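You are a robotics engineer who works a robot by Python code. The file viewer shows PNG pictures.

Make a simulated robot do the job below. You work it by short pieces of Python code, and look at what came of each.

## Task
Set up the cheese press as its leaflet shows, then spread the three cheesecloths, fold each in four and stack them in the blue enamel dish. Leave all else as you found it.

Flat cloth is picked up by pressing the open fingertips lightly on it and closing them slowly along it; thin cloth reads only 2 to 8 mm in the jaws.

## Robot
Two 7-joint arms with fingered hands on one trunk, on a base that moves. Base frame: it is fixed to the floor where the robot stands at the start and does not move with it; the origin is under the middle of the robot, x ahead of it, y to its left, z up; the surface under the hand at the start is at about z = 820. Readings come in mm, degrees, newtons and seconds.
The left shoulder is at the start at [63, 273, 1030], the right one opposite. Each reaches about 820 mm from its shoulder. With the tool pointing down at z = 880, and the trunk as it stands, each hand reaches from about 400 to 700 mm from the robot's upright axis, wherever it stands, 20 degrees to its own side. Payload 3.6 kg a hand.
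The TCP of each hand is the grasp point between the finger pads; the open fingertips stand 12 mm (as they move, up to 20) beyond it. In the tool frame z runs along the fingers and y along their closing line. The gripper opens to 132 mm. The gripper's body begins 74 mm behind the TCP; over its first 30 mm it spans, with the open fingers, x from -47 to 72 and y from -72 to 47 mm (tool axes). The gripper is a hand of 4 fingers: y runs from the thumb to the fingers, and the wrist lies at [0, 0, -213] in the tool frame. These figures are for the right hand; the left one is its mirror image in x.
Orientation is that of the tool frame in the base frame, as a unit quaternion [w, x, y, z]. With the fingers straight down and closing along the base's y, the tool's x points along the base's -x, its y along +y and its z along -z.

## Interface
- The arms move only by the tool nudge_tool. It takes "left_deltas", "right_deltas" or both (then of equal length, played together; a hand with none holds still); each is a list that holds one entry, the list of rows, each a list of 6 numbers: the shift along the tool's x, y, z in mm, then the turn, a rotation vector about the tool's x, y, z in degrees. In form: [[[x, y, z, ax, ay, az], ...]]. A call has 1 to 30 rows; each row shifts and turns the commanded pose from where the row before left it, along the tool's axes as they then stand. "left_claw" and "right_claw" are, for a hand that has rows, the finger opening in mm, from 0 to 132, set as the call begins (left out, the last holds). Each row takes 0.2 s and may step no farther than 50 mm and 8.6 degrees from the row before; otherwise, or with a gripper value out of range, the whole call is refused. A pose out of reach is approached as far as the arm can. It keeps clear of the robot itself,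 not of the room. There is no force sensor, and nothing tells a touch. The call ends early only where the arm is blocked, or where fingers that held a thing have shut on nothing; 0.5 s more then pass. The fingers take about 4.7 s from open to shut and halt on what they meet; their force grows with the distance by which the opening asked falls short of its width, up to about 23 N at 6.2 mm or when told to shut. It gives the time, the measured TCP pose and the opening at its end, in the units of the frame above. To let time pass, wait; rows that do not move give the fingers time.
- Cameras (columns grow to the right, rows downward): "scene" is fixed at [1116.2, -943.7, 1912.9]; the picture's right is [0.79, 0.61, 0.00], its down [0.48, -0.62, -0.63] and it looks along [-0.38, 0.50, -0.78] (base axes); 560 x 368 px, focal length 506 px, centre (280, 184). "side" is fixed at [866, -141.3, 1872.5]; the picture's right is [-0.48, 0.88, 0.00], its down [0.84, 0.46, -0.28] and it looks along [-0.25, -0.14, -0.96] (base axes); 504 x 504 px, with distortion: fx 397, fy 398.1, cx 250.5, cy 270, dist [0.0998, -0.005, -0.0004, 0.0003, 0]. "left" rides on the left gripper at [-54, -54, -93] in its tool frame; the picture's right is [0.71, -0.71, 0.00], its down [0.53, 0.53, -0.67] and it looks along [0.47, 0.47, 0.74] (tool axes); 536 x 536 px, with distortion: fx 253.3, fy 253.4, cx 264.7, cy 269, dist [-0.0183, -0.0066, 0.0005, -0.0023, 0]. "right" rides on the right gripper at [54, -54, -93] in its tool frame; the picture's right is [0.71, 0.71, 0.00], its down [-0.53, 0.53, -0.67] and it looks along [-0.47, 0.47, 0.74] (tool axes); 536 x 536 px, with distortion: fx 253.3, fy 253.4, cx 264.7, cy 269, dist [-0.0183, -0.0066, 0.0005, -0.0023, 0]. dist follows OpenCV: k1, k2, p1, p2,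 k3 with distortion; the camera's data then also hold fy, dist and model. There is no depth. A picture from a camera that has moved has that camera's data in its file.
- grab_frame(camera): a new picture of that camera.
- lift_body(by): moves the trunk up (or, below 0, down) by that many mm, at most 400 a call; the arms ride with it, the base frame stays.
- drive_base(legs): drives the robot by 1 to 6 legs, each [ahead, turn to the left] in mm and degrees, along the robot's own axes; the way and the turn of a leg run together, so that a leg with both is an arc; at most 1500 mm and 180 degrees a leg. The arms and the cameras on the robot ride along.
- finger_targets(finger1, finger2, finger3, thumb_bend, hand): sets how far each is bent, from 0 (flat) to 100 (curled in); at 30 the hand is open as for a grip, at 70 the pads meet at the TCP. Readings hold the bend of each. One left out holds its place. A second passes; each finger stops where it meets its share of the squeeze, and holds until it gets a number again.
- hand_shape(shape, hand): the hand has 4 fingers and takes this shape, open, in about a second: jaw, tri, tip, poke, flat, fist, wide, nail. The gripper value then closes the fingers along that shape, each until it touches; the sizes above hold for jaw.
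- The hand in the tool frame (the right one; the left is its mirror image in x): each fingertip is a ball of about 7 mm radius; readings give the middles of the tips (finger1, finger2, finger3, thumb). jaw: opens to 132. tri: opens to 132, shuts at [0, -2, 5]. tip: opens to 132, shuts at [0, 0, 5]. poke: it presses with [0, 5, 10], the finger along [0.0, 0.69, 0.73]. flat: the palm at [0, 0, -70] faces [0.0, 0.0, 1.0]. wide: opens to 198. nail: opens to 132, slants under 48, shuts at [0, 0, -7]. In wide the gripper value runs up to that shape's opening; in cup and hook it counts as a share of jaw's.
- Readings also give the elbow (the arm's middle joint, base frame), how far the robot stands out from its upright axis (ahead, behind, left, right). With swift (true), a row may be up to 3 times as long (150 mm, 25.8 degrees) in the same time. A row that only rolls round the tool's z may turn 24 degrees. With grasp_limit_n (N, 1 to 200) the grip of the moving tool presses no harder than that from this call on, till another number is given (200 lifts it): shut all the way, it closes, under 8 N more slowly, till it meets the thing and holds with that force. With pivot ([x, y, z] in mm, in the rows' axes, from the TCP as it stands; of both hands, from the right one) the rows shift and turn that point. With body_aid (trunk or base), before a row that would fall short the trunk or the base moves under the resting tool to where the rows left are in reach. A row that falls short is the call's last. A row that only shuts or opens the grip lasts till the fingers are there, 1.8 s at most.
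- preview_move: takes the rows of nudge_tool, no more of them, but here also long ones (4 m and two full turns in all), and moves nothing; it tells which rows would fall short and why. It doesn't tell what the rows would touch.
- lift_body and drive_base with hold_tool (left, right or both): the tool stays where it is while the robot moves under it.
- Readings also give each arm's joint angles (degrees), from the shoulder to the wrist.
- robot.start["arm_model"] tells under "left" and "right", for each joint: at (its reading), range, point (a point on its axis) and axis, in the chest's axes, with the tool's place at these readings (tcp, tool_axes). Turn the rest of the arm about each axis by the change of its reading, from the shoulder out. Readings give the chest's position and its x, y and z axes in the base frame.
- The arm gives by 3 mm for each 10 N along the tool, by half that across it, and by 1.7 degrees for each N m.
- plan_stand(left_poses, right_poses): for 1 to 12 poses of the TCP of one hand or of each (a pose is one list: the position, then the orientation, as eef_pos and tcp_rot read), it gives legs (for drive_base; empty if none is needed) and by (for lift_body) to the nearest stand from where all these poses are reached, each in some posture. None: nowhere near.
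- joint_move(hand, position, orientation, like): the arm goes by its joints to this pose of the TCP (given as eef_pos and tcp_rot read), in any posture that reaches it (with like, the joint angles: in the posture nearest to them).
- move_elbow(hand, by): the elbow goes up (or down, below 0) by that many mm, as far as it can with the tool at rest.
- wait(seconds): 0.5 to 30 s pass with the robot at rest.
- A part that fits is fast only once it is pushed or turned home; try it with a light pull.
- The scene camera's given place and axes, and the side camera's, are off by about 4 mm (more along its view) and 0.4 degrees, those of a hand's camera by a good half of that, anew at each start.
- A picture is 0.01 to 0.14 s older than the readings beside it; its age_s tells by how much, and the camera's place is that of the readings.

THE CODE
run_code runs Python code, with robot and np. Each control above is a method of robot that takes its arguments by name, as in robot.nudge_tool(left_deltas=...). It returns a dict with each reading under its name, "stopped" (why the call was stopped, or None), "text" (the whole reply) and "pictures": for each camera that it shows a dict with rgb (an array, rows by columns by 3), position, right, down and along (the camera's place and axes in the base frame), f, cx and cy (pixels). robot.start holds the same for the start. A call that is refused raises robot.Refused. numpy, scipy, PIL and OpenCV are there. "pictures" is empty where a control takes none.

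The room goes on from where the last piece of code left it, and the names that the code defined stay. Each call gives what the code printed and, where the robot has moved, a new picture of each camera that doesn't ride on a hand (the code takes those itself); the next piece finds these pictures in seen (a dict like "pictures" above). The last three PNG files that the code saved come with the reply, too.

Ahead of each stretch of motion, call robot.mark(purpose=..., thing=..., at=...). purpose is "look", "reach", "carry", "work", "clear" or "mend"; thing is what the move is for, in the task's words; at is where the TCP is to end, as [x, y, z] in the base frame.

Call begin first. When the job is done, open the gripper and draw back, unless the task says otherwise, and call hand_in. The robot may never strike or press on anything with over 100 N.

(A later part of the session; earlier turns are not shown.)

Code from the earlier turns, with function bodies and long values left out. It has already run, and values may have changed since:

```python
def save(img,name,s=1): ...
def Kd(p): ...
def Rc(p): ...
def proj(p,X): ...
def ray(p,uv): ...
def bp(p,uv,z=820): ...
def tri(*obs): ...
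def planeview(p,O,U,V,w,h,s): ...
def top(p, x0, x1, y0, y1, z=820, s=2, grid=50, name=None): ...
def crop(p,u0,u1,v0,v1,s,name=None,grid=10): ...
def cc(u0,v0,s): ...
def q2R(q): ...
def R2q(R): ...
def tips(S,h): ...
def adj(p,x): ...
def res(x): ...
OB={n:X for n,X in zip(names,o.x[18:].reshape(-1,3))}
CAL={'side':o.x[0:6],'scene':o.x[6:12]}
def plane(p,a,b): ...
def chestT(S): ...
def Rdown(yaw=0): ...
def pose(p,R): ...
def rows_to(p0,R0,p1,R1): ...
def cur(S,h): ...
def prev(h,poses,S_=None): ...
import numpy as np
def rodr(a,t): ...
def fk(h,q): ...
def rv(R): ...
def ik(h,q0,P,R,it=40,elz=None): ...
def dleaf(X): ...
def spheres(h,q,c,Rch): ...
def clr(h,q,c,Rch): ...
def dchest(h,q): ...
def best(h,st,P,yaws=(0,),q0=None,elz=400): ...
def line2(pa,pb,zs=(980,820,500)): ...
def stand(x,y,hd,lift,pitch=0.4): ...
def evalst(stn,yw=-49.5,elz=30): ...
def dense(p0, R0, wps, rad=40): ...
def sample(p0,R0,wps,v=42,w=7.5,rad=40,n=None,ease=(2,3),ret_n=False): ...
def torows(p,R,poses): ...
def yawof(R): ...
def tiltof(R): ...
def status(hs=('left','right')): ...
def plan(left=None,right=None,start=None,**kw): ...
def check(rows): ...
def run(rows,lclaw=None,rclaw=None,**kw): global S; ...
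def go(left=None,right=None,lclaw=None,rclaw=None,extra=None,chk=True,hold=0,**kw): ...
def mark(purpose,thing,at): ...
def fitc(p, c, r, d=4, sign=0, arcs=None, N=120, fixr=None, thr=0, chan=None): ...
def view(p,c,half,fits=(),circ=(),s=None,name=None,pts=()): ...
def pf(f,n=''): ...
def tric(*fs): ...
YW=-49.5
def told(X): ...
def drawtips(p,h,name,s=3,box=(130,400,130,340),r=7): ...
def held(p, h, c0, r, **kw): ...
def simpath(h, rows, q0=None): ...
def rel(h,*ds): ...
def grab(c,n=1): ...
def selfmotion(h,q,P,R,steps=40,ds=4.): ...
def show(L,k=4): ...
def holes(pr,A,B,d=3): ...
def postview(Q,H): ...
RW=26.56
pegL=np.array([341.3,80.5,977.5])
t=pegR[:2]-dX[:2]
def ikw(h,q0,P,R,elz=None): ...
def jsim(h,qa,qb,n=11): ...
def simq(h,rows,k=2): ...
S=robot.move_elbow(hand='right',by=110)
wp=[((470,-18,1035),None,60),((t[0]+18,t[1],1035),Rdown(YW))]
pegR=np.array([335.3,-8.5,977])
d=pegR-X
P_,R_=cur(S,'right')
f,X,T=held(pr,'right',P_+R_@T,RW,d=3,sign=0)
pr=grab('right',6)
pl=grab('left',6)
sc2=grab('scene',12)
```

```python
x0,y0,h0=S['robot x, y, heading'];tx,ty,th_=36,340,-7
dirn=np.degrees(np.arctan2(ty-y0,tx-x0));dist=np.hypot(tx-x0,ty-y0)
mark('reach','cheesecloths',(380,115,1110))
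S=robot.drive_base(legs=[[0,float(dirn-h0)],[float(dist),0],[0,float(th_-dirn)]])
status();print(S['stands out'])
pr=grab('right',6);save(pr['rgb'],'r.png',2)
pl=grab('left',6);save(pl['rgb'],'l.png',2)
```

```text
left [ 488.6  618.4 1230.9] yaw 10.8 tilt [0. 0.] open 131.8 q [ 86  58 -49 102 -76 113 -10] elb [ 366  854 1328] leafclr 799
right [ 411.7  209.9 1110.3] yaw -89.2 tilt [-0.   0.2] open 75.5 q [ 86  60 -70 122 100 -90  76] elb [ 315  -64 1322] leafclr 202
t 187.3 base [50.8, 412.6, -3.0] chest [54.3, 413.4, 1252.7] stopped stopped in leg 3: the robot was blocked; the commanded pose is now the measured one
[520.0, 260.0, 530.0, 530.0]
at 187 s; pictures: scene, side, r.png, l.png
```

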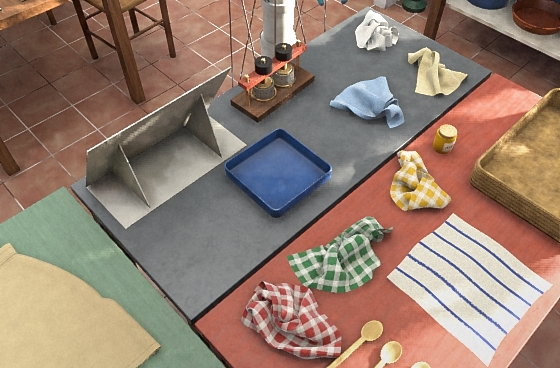

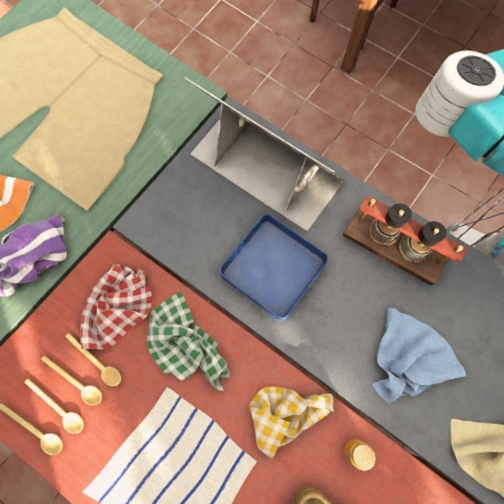

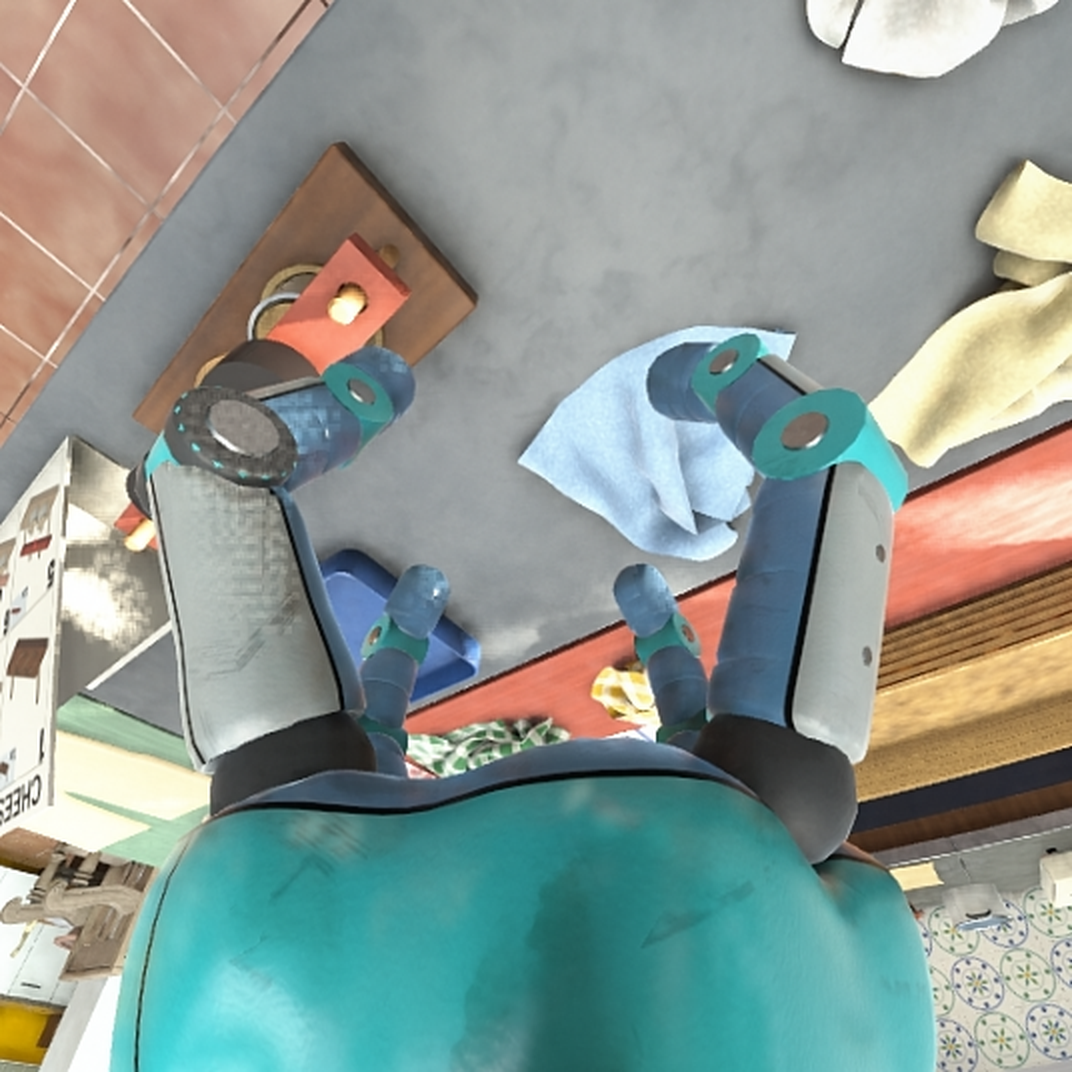

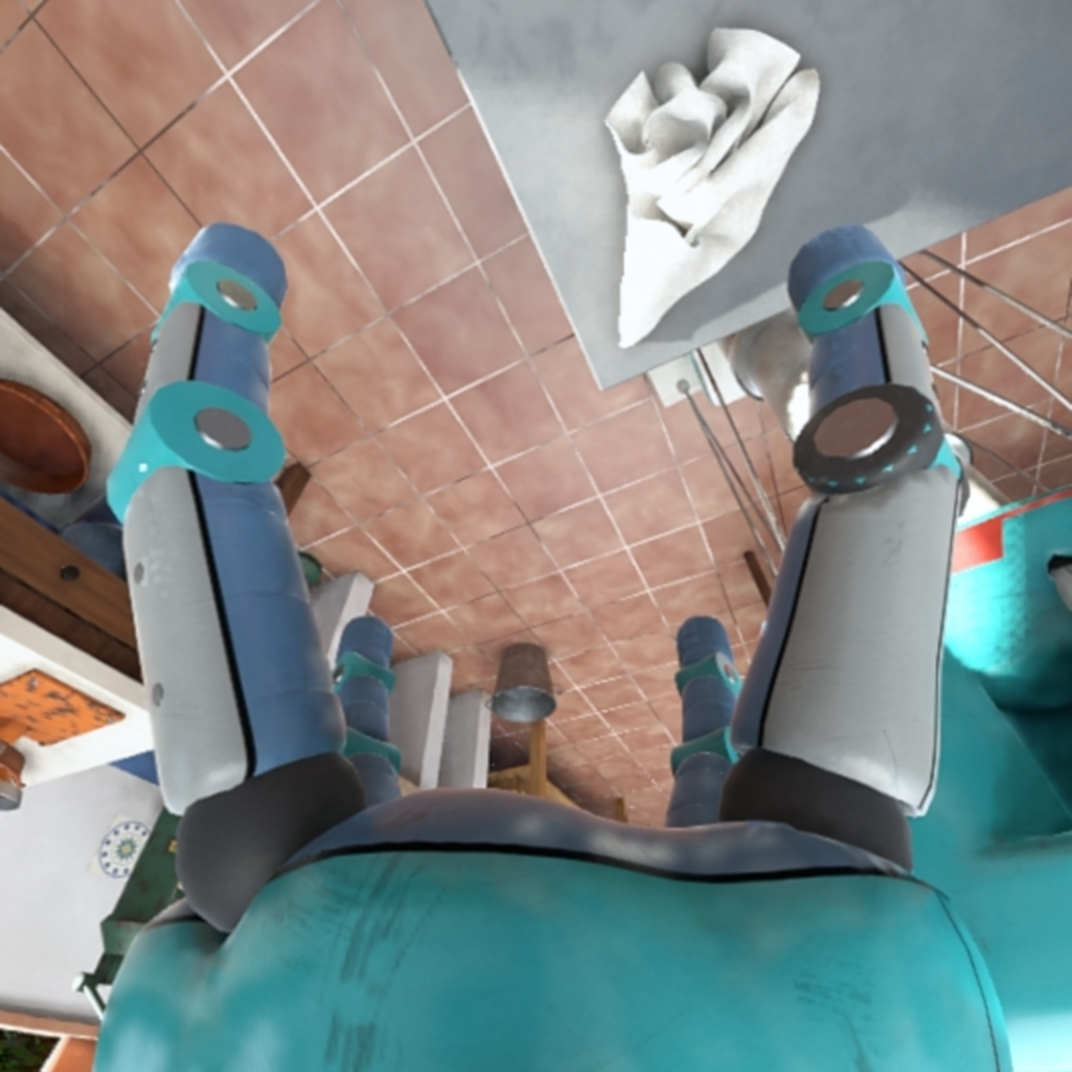

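```python
sc3=grab('scene',12);sd3=grab('side',12)
df=np.abs(sc3['rgb'].astype(int)-sc2['rgb']).max(2);save(np.clip(df*3,0,255).astype(np.uint8),'c.png',2)
top(pl,280,620,360,720,z=830,s=3.2,name='a.png');top(pr,260,820,20,600,z=822,s=2.1,name='b.png');
```

```text
at 187 s; pictures: c.png, a.png, b.png
```

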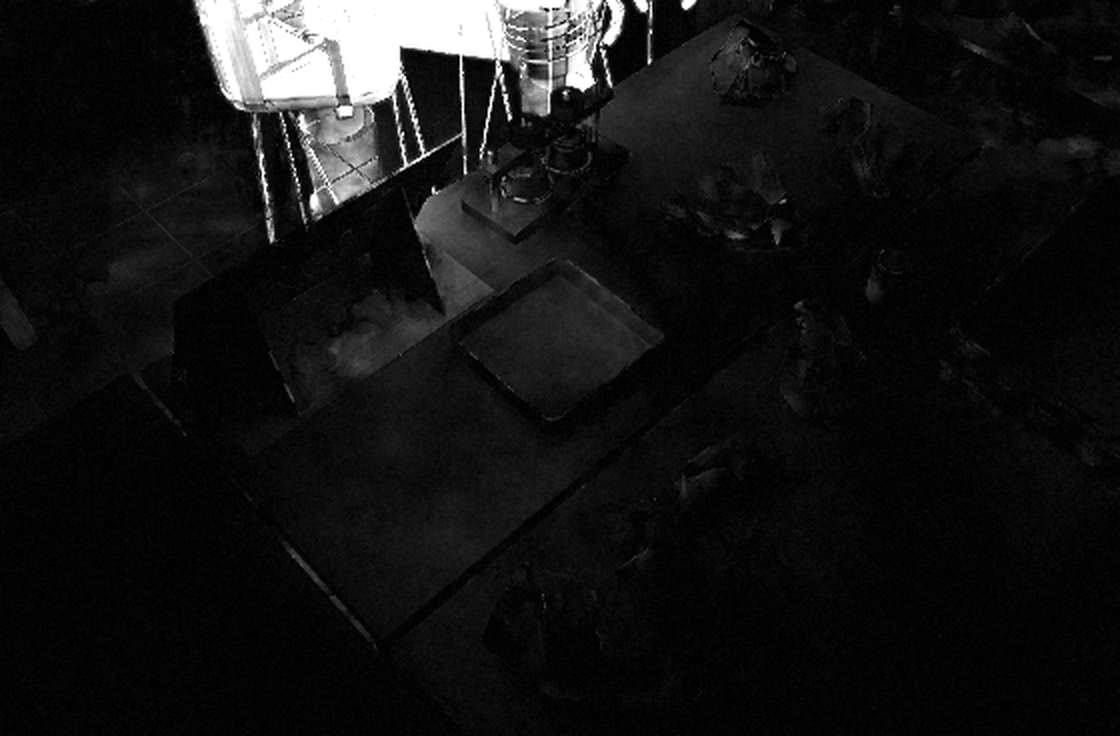

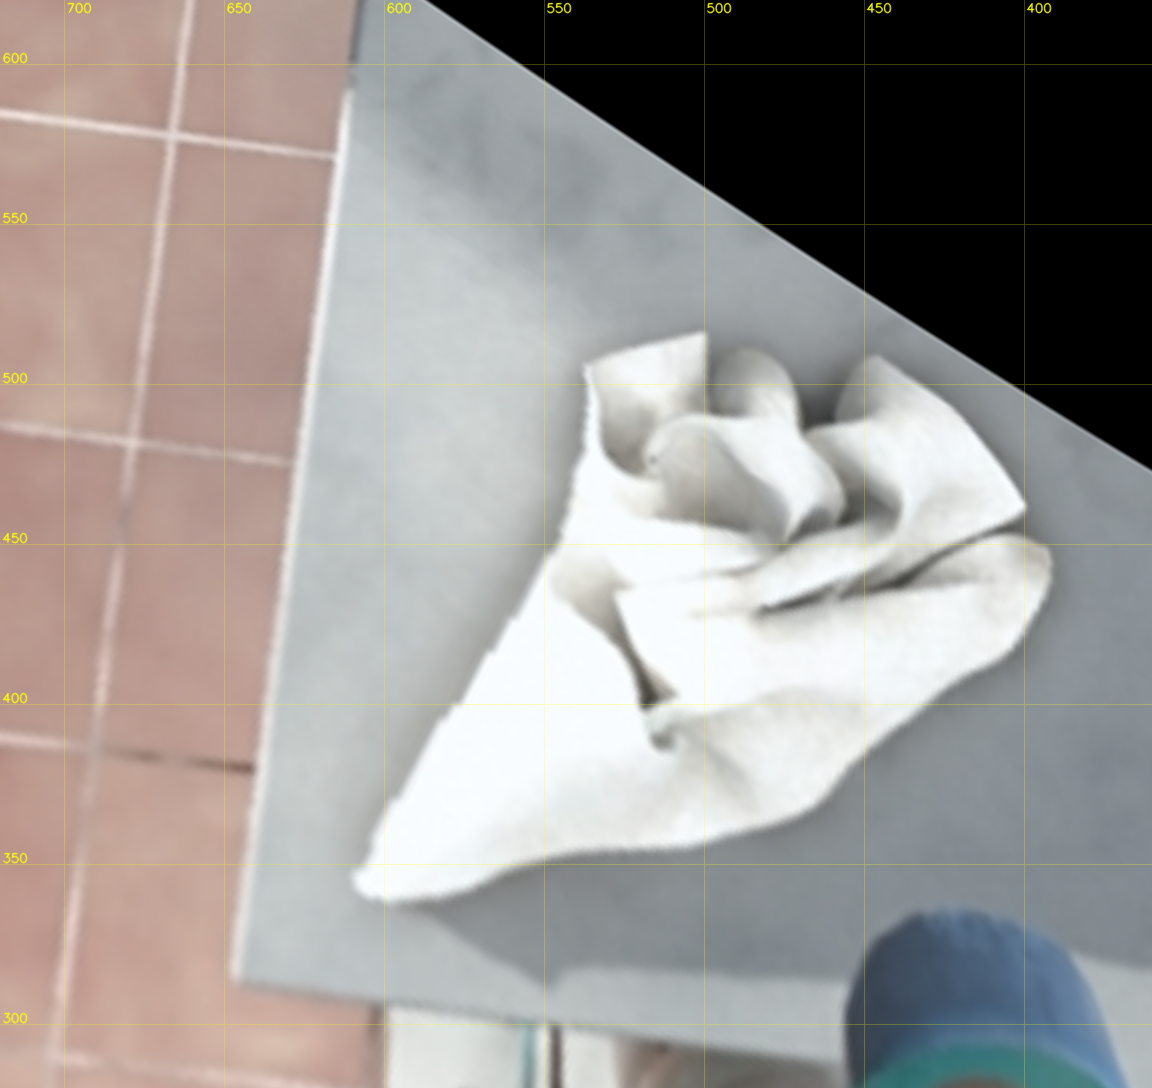

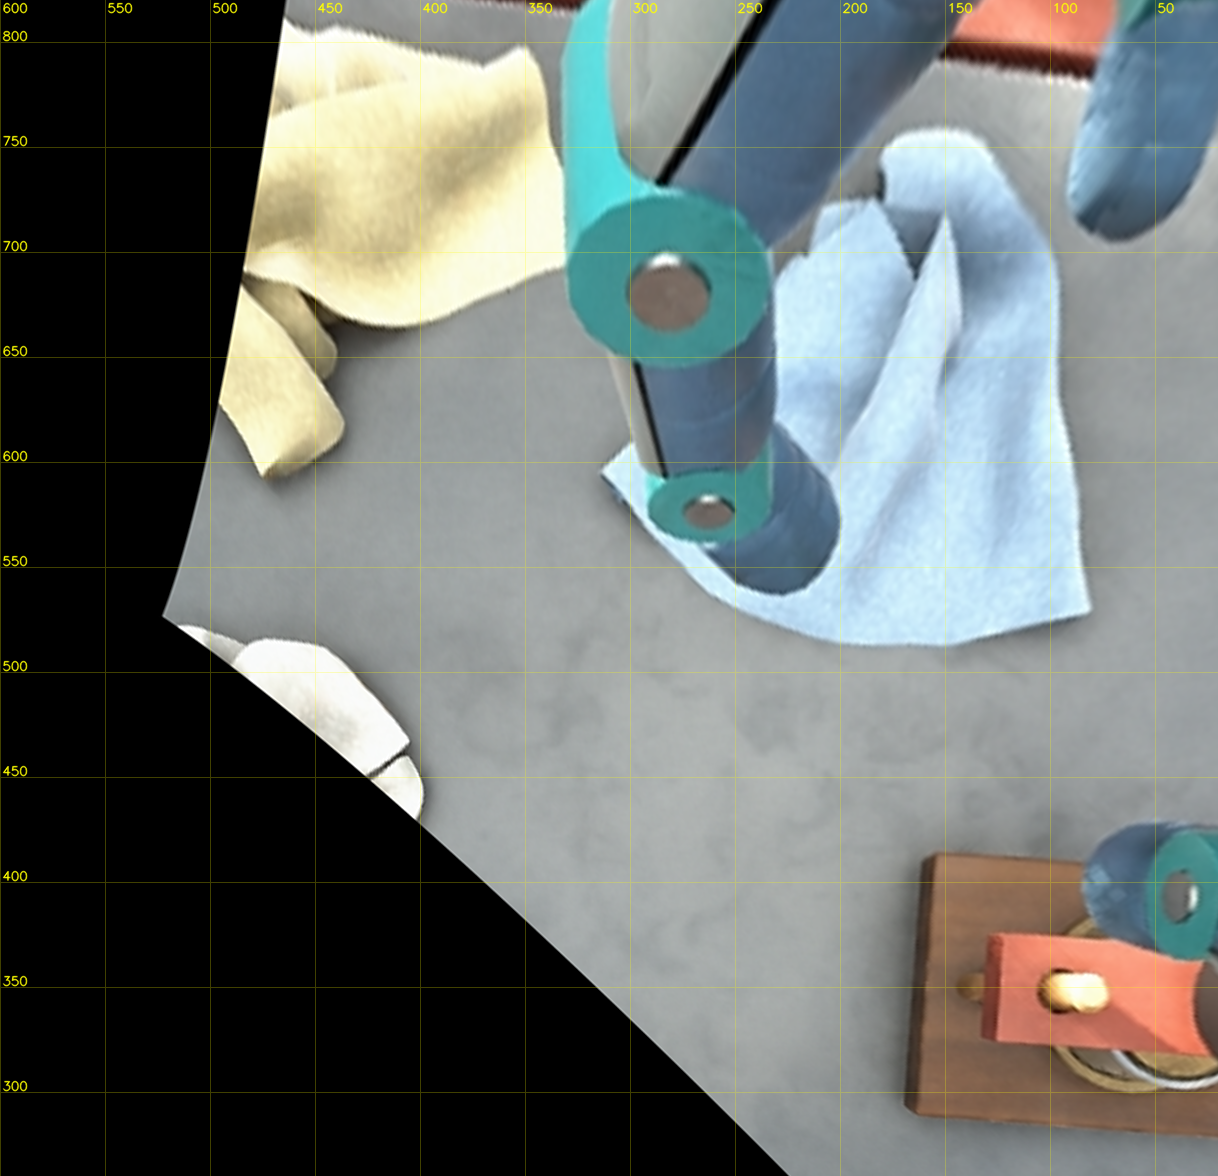

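```python
OFF=np.array([4.,6,0])
def shift(p,o): q=dict(p);q['position']=p['position']+o;return q
_grab1=grab
def grab(c,n=1):
    p=_grab1(c,n);return shift(p,OFF) if c in CAL else p
sdT=shift(sd3,OFF);scT=shift(sc3,OFF)
print(tri((pr,(258.8,230.3)),(sdT,(387.6,307.6)),(scT,(330.5,99.5))))
print(tri((pr,(397.4,166.2)),(sdT,(465.5,375.3)),(scT,(385,76))))
print('white tip',tri((pl,(312,173)),(scT,(370.3,9.8))))
c,Rch=chestT(S)
for s in([70,60,-80,100,90,-75,0],):
    q,e=ikw('left',s,(560,330,950),Rdown(180));print(np.round(q),e,c+Rch@fk('left',q)[2][3])
    q,e=ikw('right',s,(510,100,950),Rdown(0));print(np.round(q),e,c+Rch@fk('right',q)[2][3])
crop(sdT,365,475,295,410,9,'a.png');crop(pr,245,415,150,295,7,'b.png');
```

```text
(array([522.13142096,  90.66886167, 845.76877312]), [array([0.5, 2.2]), array([ 2.9, -0.3]), array([-0.6,  1.9])])
(array([588.2722932 , 313.95153444, 834.56383417]), [array([1.6, 0.1]), array([-0.2, -0.2]), array([-0.4,  0.3])])
white tip (array([349.73938407, 605.21099653, 842.86807583]), [array([-1. , -1.2]), array([-0.6, -0.4])])
[ 86.  -2. -80.  37.  88. -79. -32.] 0.007617442684804813 [ 386.12595657  555.10620826 1217.23054153]
[ 71.  60. -81.  96.  86. -73. -42.] 0.014304714799976508 [ 302.85323228  -84.07466889 1246.69505695]
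at 187 s; pictures: a.png, b.png
```

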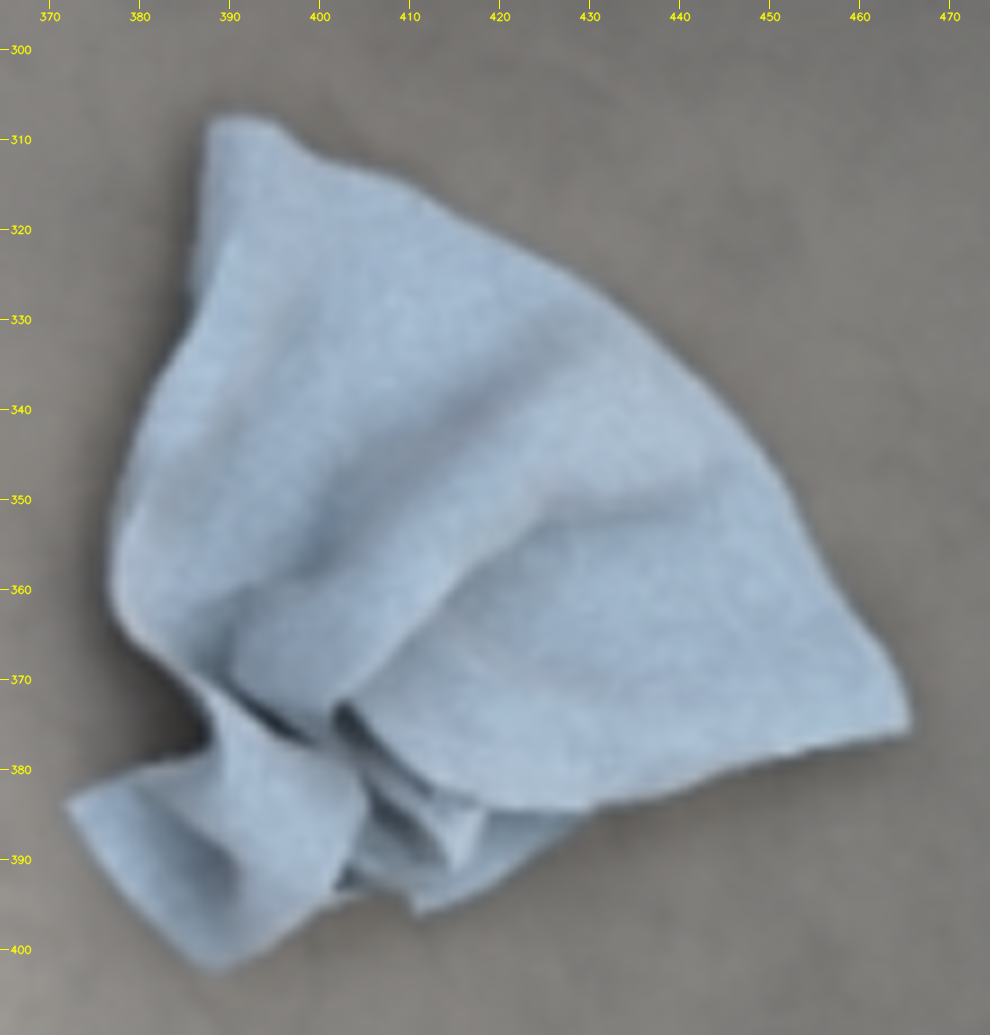

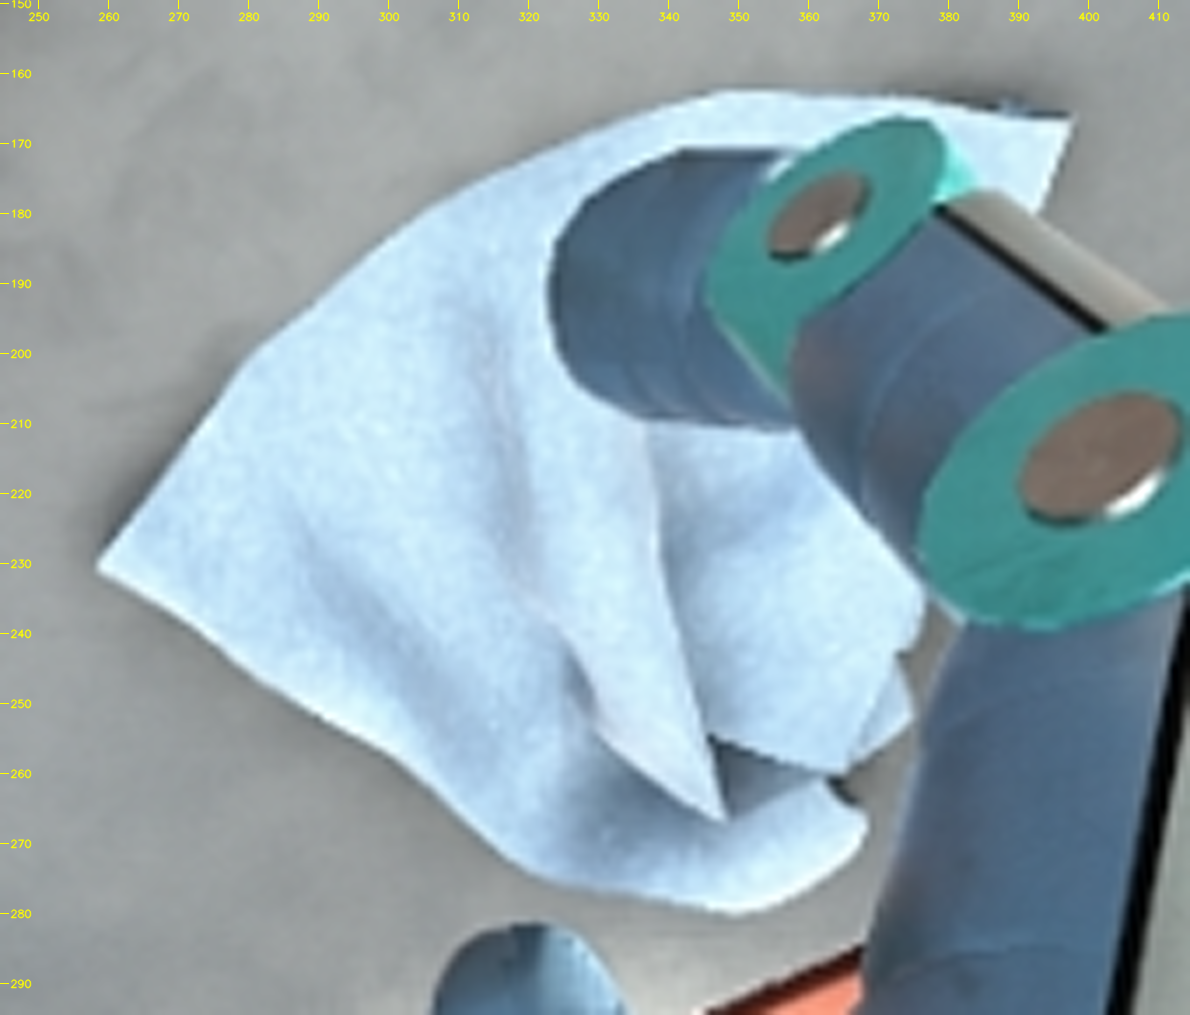

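```python
mark('mend','cheesecloths',(445,50,1110))
S=robot.drive_base(legs=[[0,62],[-137,0],[0,-65]])
status()
```

```text
left [ 425.9  500.2 1230.9] yaw 9.1 tilt [0. 0.] open 131.8 q [ 86  58 -49 102 -76 113 -10] elb [ 311  739 1328] leafclr 677
right [ 336.8   93.9 1110.5] yaw -91.0 tilt [0.1 0.1] open 75.5 q [ 86  60 -69 122 100 -90  76] elb [ 233 -177 1321] leafclr 205
t 194.6 base [-14.6, 306.2, -4.7] chest [-14.8, 307.5, 1252.5] stopped None
at 195 s; pictures: scene, side
```

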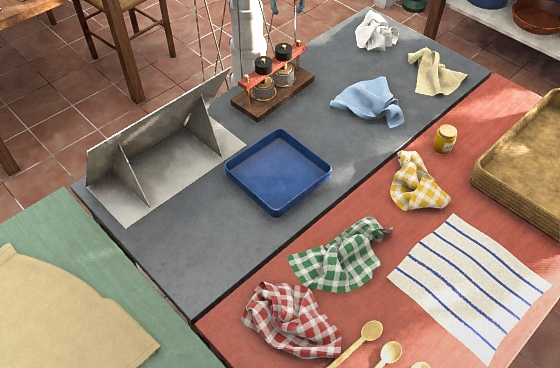

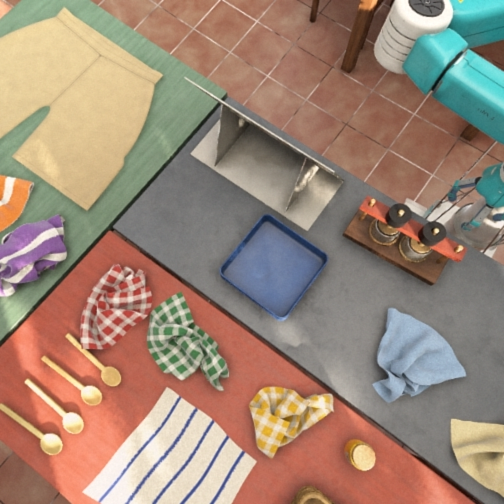

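```python
mark('reach','cheesecloths',(420,50,1060))
S=robot.drive_base(legs=[[0,-17],[90,14]])
status()
assert not S['stopped']
S=robot.lift_body(by=-50);status()
pr=grab('right',6);save(pr['rgb'],'r.png',2)
pl=grab('left',6);save(pl['rgb'],'l.png',2)
```

```text
left [ 521.8  452.3 1231.8] yaw 6.1 tilt [0.1 0. ] open 131.8 q [ 86  58 -49 102 -76 113 -10] elb [ 421  697 1328] leafclr 651
right [ 412.    51.4 1111. ] yaw -94.0 tilt [0.1 0.1] open 75.5 q [ 86  60 -69 122 100 -90  76] elb [ 295 -214 1321] leafclr 176
t 197.4 base [71.0, 286.3, -7.8] chest [72.0, 283.5, 1252.7] stopped None
left [ 522.9  452.6 1182.3] yaw 6.1 tilt [ 0.  -0.1] open 131.8 q [ 85  58 -46 102 -77 114 -10] elb [ 425  695 1272] leafclr 635
right [ 412.8   51.3 1061.8] yaw -94.1 tilt [0.  0.2] open 75.5 q [ 78  57 -58 122  96 -98  78] elb [ 303 -213 1231] leafclr 90
t 198.7 base [71.0, 286.3, -7.8] chest [74.3, 283.2, 1203.2] stopped None
at 199 s; pictures: scene, side, r.png, l.png
```

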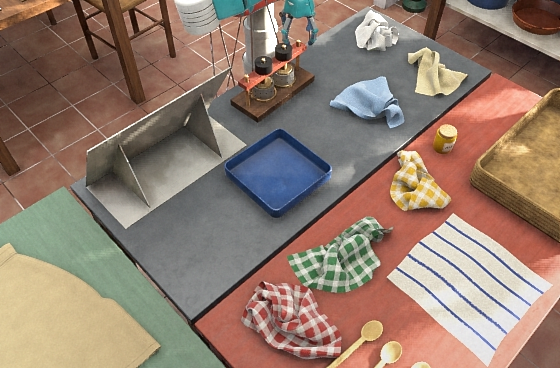

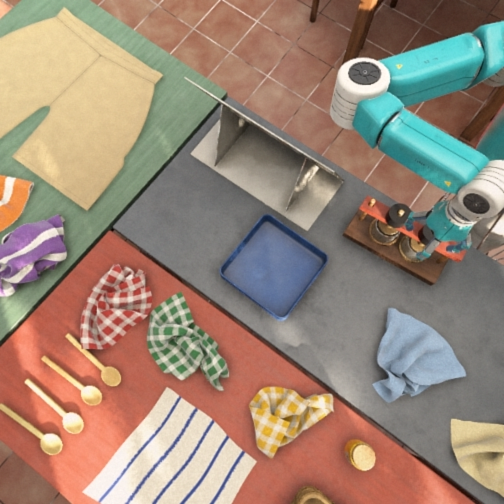

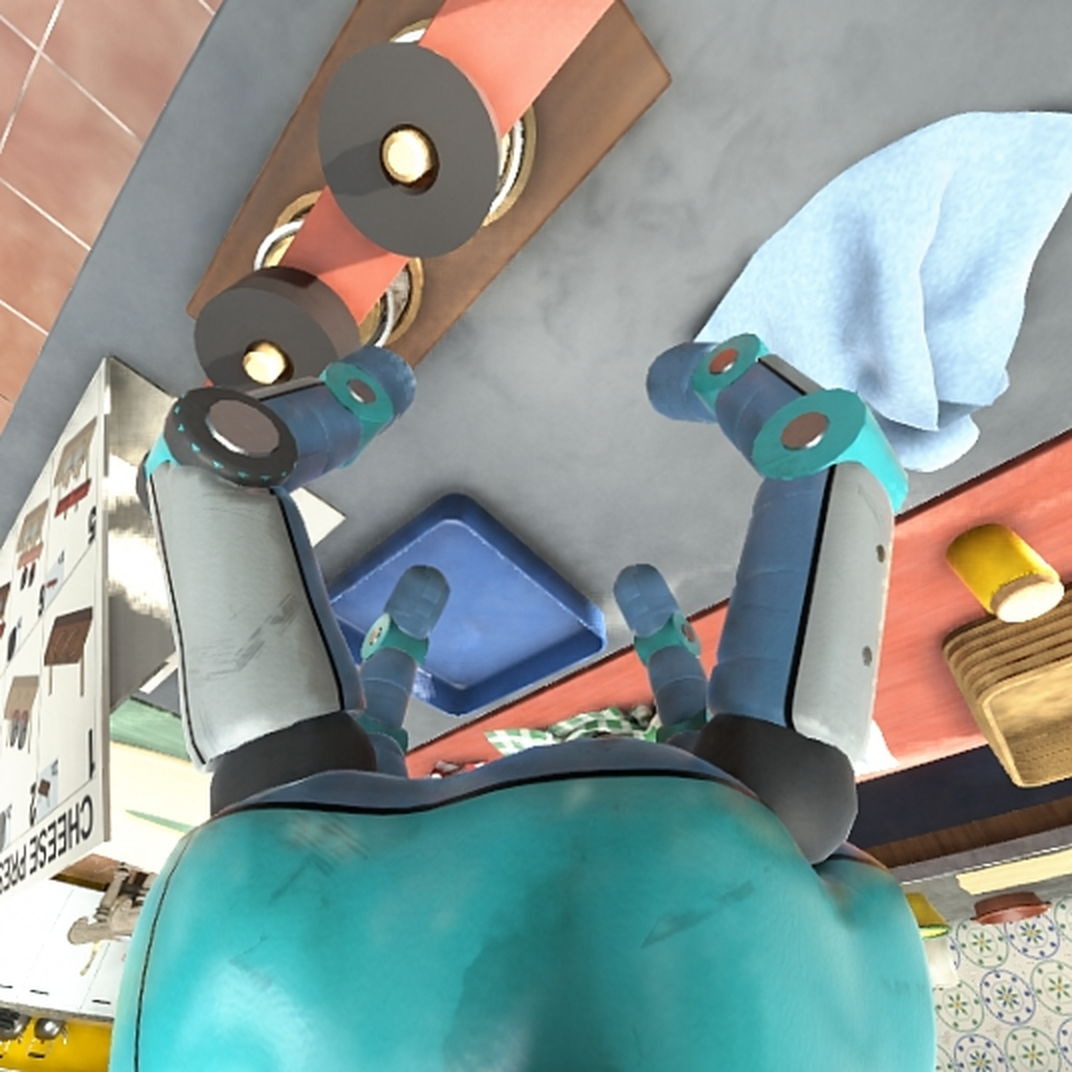

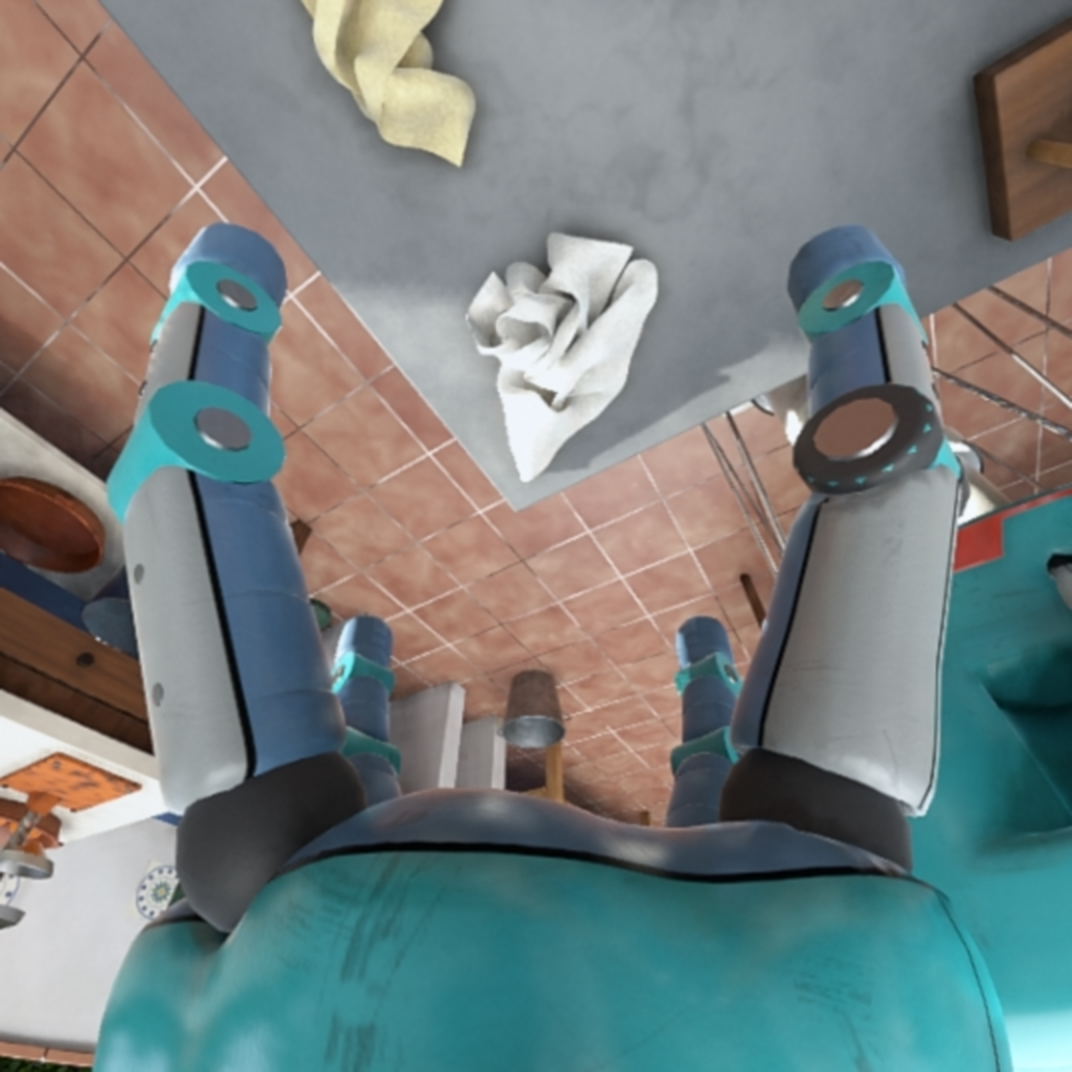

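```python
pL_w=np.array([340.5,74.5,977]);
print(bp(pr,(203.7,78.2),977),bp(pr,(131.8,180.7),977),bp(pr,(334.5,39),845),'left cam corner',bp(pl,(487.5,37),845), OB['boardFL'])
sdw=_grab1('side',8);scw=_grab1('scene',8)
for P in[(570,300,835),(450,330,835),(680,320,835),(360,590,835),(600,470,835),(500,330,1100)]:
    o_=[]
    for yw in(0,90,140,180,-90,-140):
        q,e=ikw('left',[75,45,-75,80,-85,75,0],P,Rdown(yw));o_.append((yw,int(q[6]),round(e)))
    print(P,o_)
```

```text
[344.5160121   77.37774983 977.        ] [337.1498973  -9.8052785 977.       ] [407.41452941 158.93893336 845.        ] left cam corner [413.81900984 166.46660208 845.        ] [405.77220867 155.28912268 846.42788233]
(570, 300, 835) [(0, -19, 0), (90, 70, 0), (140, 120, 0), (180, 160, 0), (-90, -109, 0), (-140, -159, 0)]
(450, 330, 835) [(0, 5, 0), (90, 95, 0), (140, 143, 0), (180, 166, 0), (-90, -83, 0), (-140, -133, 0)]
(680, 320, 835) [(0, -61, 1), (90, 28, 1), (140, 78, 1), (180, 118, 1), (-90, -151, 1), (-140, -170, 429)]
(360, 590, 835) [(0, -8, 0), (90, 80, 0), (140, 130, 0), (180, 169, 0), (-90, -97, 0), (-140, -147, 0)]
(600, 470, 835) [(0, -33, 0), (90, 57, 0), (140, 106, 0), (180, 146, 0), (-90, -123, 0), (-140, -170, 23)]
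(500, 330, 1100) [(0, -4, 0), (90, 85, 0), (140, 135, 0), (180, 168, 0), (-90, -93, 0), (-140, -143, 0)]
at 199 s; pictures: none, as the robot has not moved
```

```python
OFF=np.array([3.,3,0]);LF_O=np.array([330.,-610,1086])
A_=np.array([521,88,845.]);B_=np.array([587,311,834.])
mark('reach','blue cheesecloth',(530,100,832))
S=robot.hand_shape(shape='tip',hand='right');S=robot.hand_shape(shape='tip',hand='left')
print(S['right_fingertips'],S['right_bend'],S['left_fingertips'])
def dpress(X):
    lo=np.array([305,-105,820]);hi=np.array([375,172,978]);return np.linalg.norm(X-np.clip(X,lo,hi),axis=1)
def clr(h,q,c,Rch):
    X,r=spheres(h,q,c,Rch);return (np.minimum(dleaf(X),dpress(X))-r).min()
wr=[((500,70,1030),Rdown(-45),40),((520,85,945),Rdown(0))];wl=[((570,330,1050),Rdown(100),40),((580,305,945),Rdown(140))]
rows=plan(right=wr,left=wl,w=8.4);simq('right',rows['right'],4);simq('left',rows['left'],4);print(check(rows))
```

```text
[[96.2, -0.6, -8.5], [0.3, 72.9, 5.1], [-96.2, 0.1, -10.4], [0.2, -72.2, 5.6]] [6.0, 30.0, 6.0, 30.0] [[-94.4, 0.1, -7.8], [0.4, 73.3, 5.3], [95.2, -0.2, -7.4], [0.2, -73.4, 4.3]]
[ 417   52 1060] [ 77  56 -58 121  96 -98  75] [ 305 -212 1228] 84 0
[ 454   60 1046] [ 77  52 -60 112  92 -98  49] [ 320 -194 1218] 69 0
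[ 489   68 1028] [ 77  47 -62 103  89 -97  22] [ 334 -174 1208] 55 0
[508  76 994] [ 76  43 -65  98  85 -94  -3] [ 342 -160 1192] 40 0
[518  83 954] [ 74  40 -68  94  82 -90 -26] [ 346 -149 1173] 25 0
[520  85 945] [ 73  39 -69  93  81 -89 -31] [ 347 -147 1169] 23 0
[ 524  449 1177] [ 85  57 -48 102 -77 113  -7] [ 426  694 1271] 384 0
[ 539  409 1135] [ 85  51 -54  99 -82 108  24] [ 441  666 1257] 337 0
[ 555  368 1091] [ 84  44 -59  94 -87 103  56] [ 453  631 1239] 291 0
[ 569  332 1044] [ 83  37 -63  87 -92  98  86] [ 461  598 1217] 251 0
[578 309 962] [ 77  30 -67  81 -99  91 115] [ 459  573 1173] 209 0
[580 305 945] [  76   29  -68   79 -101   90  121] [ 458  567 1163] 203 0
(True, 'every row is in reach')
at 200 s; pictures: scene, side
```

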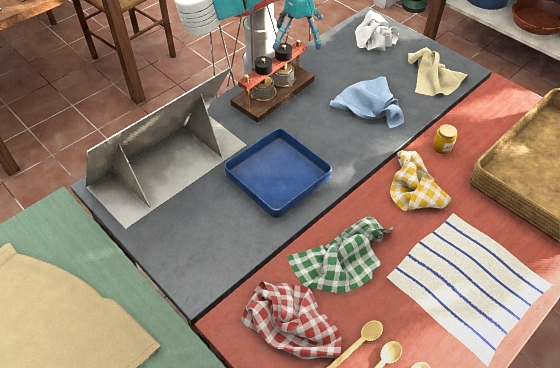

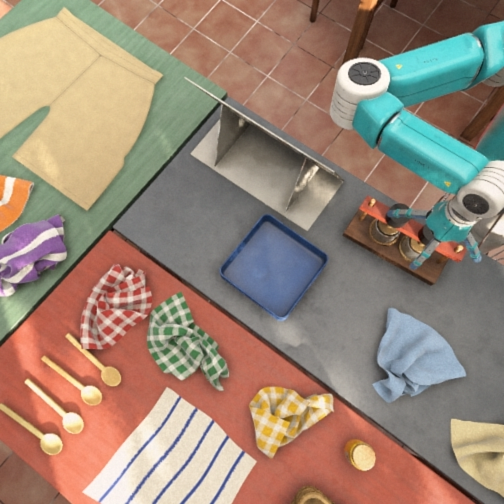

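```python
P_,R_=cur(S,'right')
L=selfmotion('right',S['right_joint angles'],P_,R_,steps=60)
c,Rch=chestT(S)
for q,e,cl in L[::4]:
    if e[2]<1220: continue
    out=[];els=[];q0=q
    for P,yw in[((500,70,1030),-45),((520,85,945),0),((525,95,832),0),((450,95,832),0),((670,70,832),0),((520,60,1100),0)]:
        q,er=ikw('right',q,P,Rdown(yw));out.append((round(clr('right',q,c,Rch)),round(er)));els.append(np.round(c+Rch@fk('right',q)[2][3]).astype(int).tolist())
    print(np.round(e),np.round(q0),out,els[2])
```

```text
[ 250.  -65. 1484.] [ 145.   43. -144.  121.  142.  -39.   45.] [(135, 0), (88, 0), (71, 0), (-4, 0), (151, 72), (215, 0)] [384, -50, 1252]
[ 255.  -94. 1469.] [ 140.   48. -138.  121.  133.  -43.   52.] [(135, 0), (88, 0), (71, 0), (-4, 0), (71, 84), (215, 0)] [383, -61, 1242]
[ 261. -123. 1449.] [ 135.   53. -130.  121.  125.  -49.   59.] [(135, 0), (88, 0), (71, 0), (-4, 0), (119, 104), (215, 0)] [381, -72, 1232]
[ 267. -150. 1424.] [ 128.   57. -121.  122.  119.  -56.   64.] [(135, 0), (88, 0), (71, 0), (-4, 0), (57, 133), (198, 106)] [378, -82, 1220]
[ 274. -172. 1396.] [ 120.   60. -111.  122.  113.  -62.   68.] [(135, 0), (88, 0), (71, 0), (-4, 0), (71, 22), (151, 208)] [374, -93, 1206]
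[ 280. -189. 1366.] [ 112.   62. -101.  122.  109.  -69.   71.] [(135, 0), (88, 0), (59, 0), (-4, 0), (82, 22), (215, 0)] [370, -102, 1189]
[ 286. -202. 1335.] [103.  63. -90. 122. 106. -76.  73.] [(135, 0), (87, 0), (40, 0), (-4, 0), (93, 32), (213, 12)] [364, -110, 1170]
[ 291. -211. 1302.] [ 94.  62. -79. 122. 103. -83.  75.] [(112, 0), (64, 0), (23, 0), (-4, 0), (183, 230), (232, 111)] [358, -116, 1150]
[ 297. -215. 1267.] [ 86.  60. -68. 122. 100. -90.  76.] [(83, 0), (41, 0), (10, 0), (-4, 0), (136, 158), (232, 111)] [350, -120, 1129]
[ 303. -213. 1230.] [ 77.  57. -58. 122.  96. -98.  77.] [(55, 0), (21, 0), (4, 0), (-9, 0), (98, 92), (223, 110)] [343, -121, 1109]
at 200 s; pictures: none, as the robot has not moved
```

```python
pl=grab('left',16);plW=pl
def enh(im,lo=120,hi=255): return np.clip((im.astype(float)-lo)/(hi-lo)*255,0,255).astype(np.uint8)
save(enh(crop(pl,222,340,105,250,8),90),'a.png')
save(enh(top(pl,320,560,380,640,z=835,s=4.5),90),'b.png')
drawtips(pl,'left','c.png',s=3,box=(20,520,60,380))
```

```text
at 200 s; pictures: a.png, b.png, c.png
```

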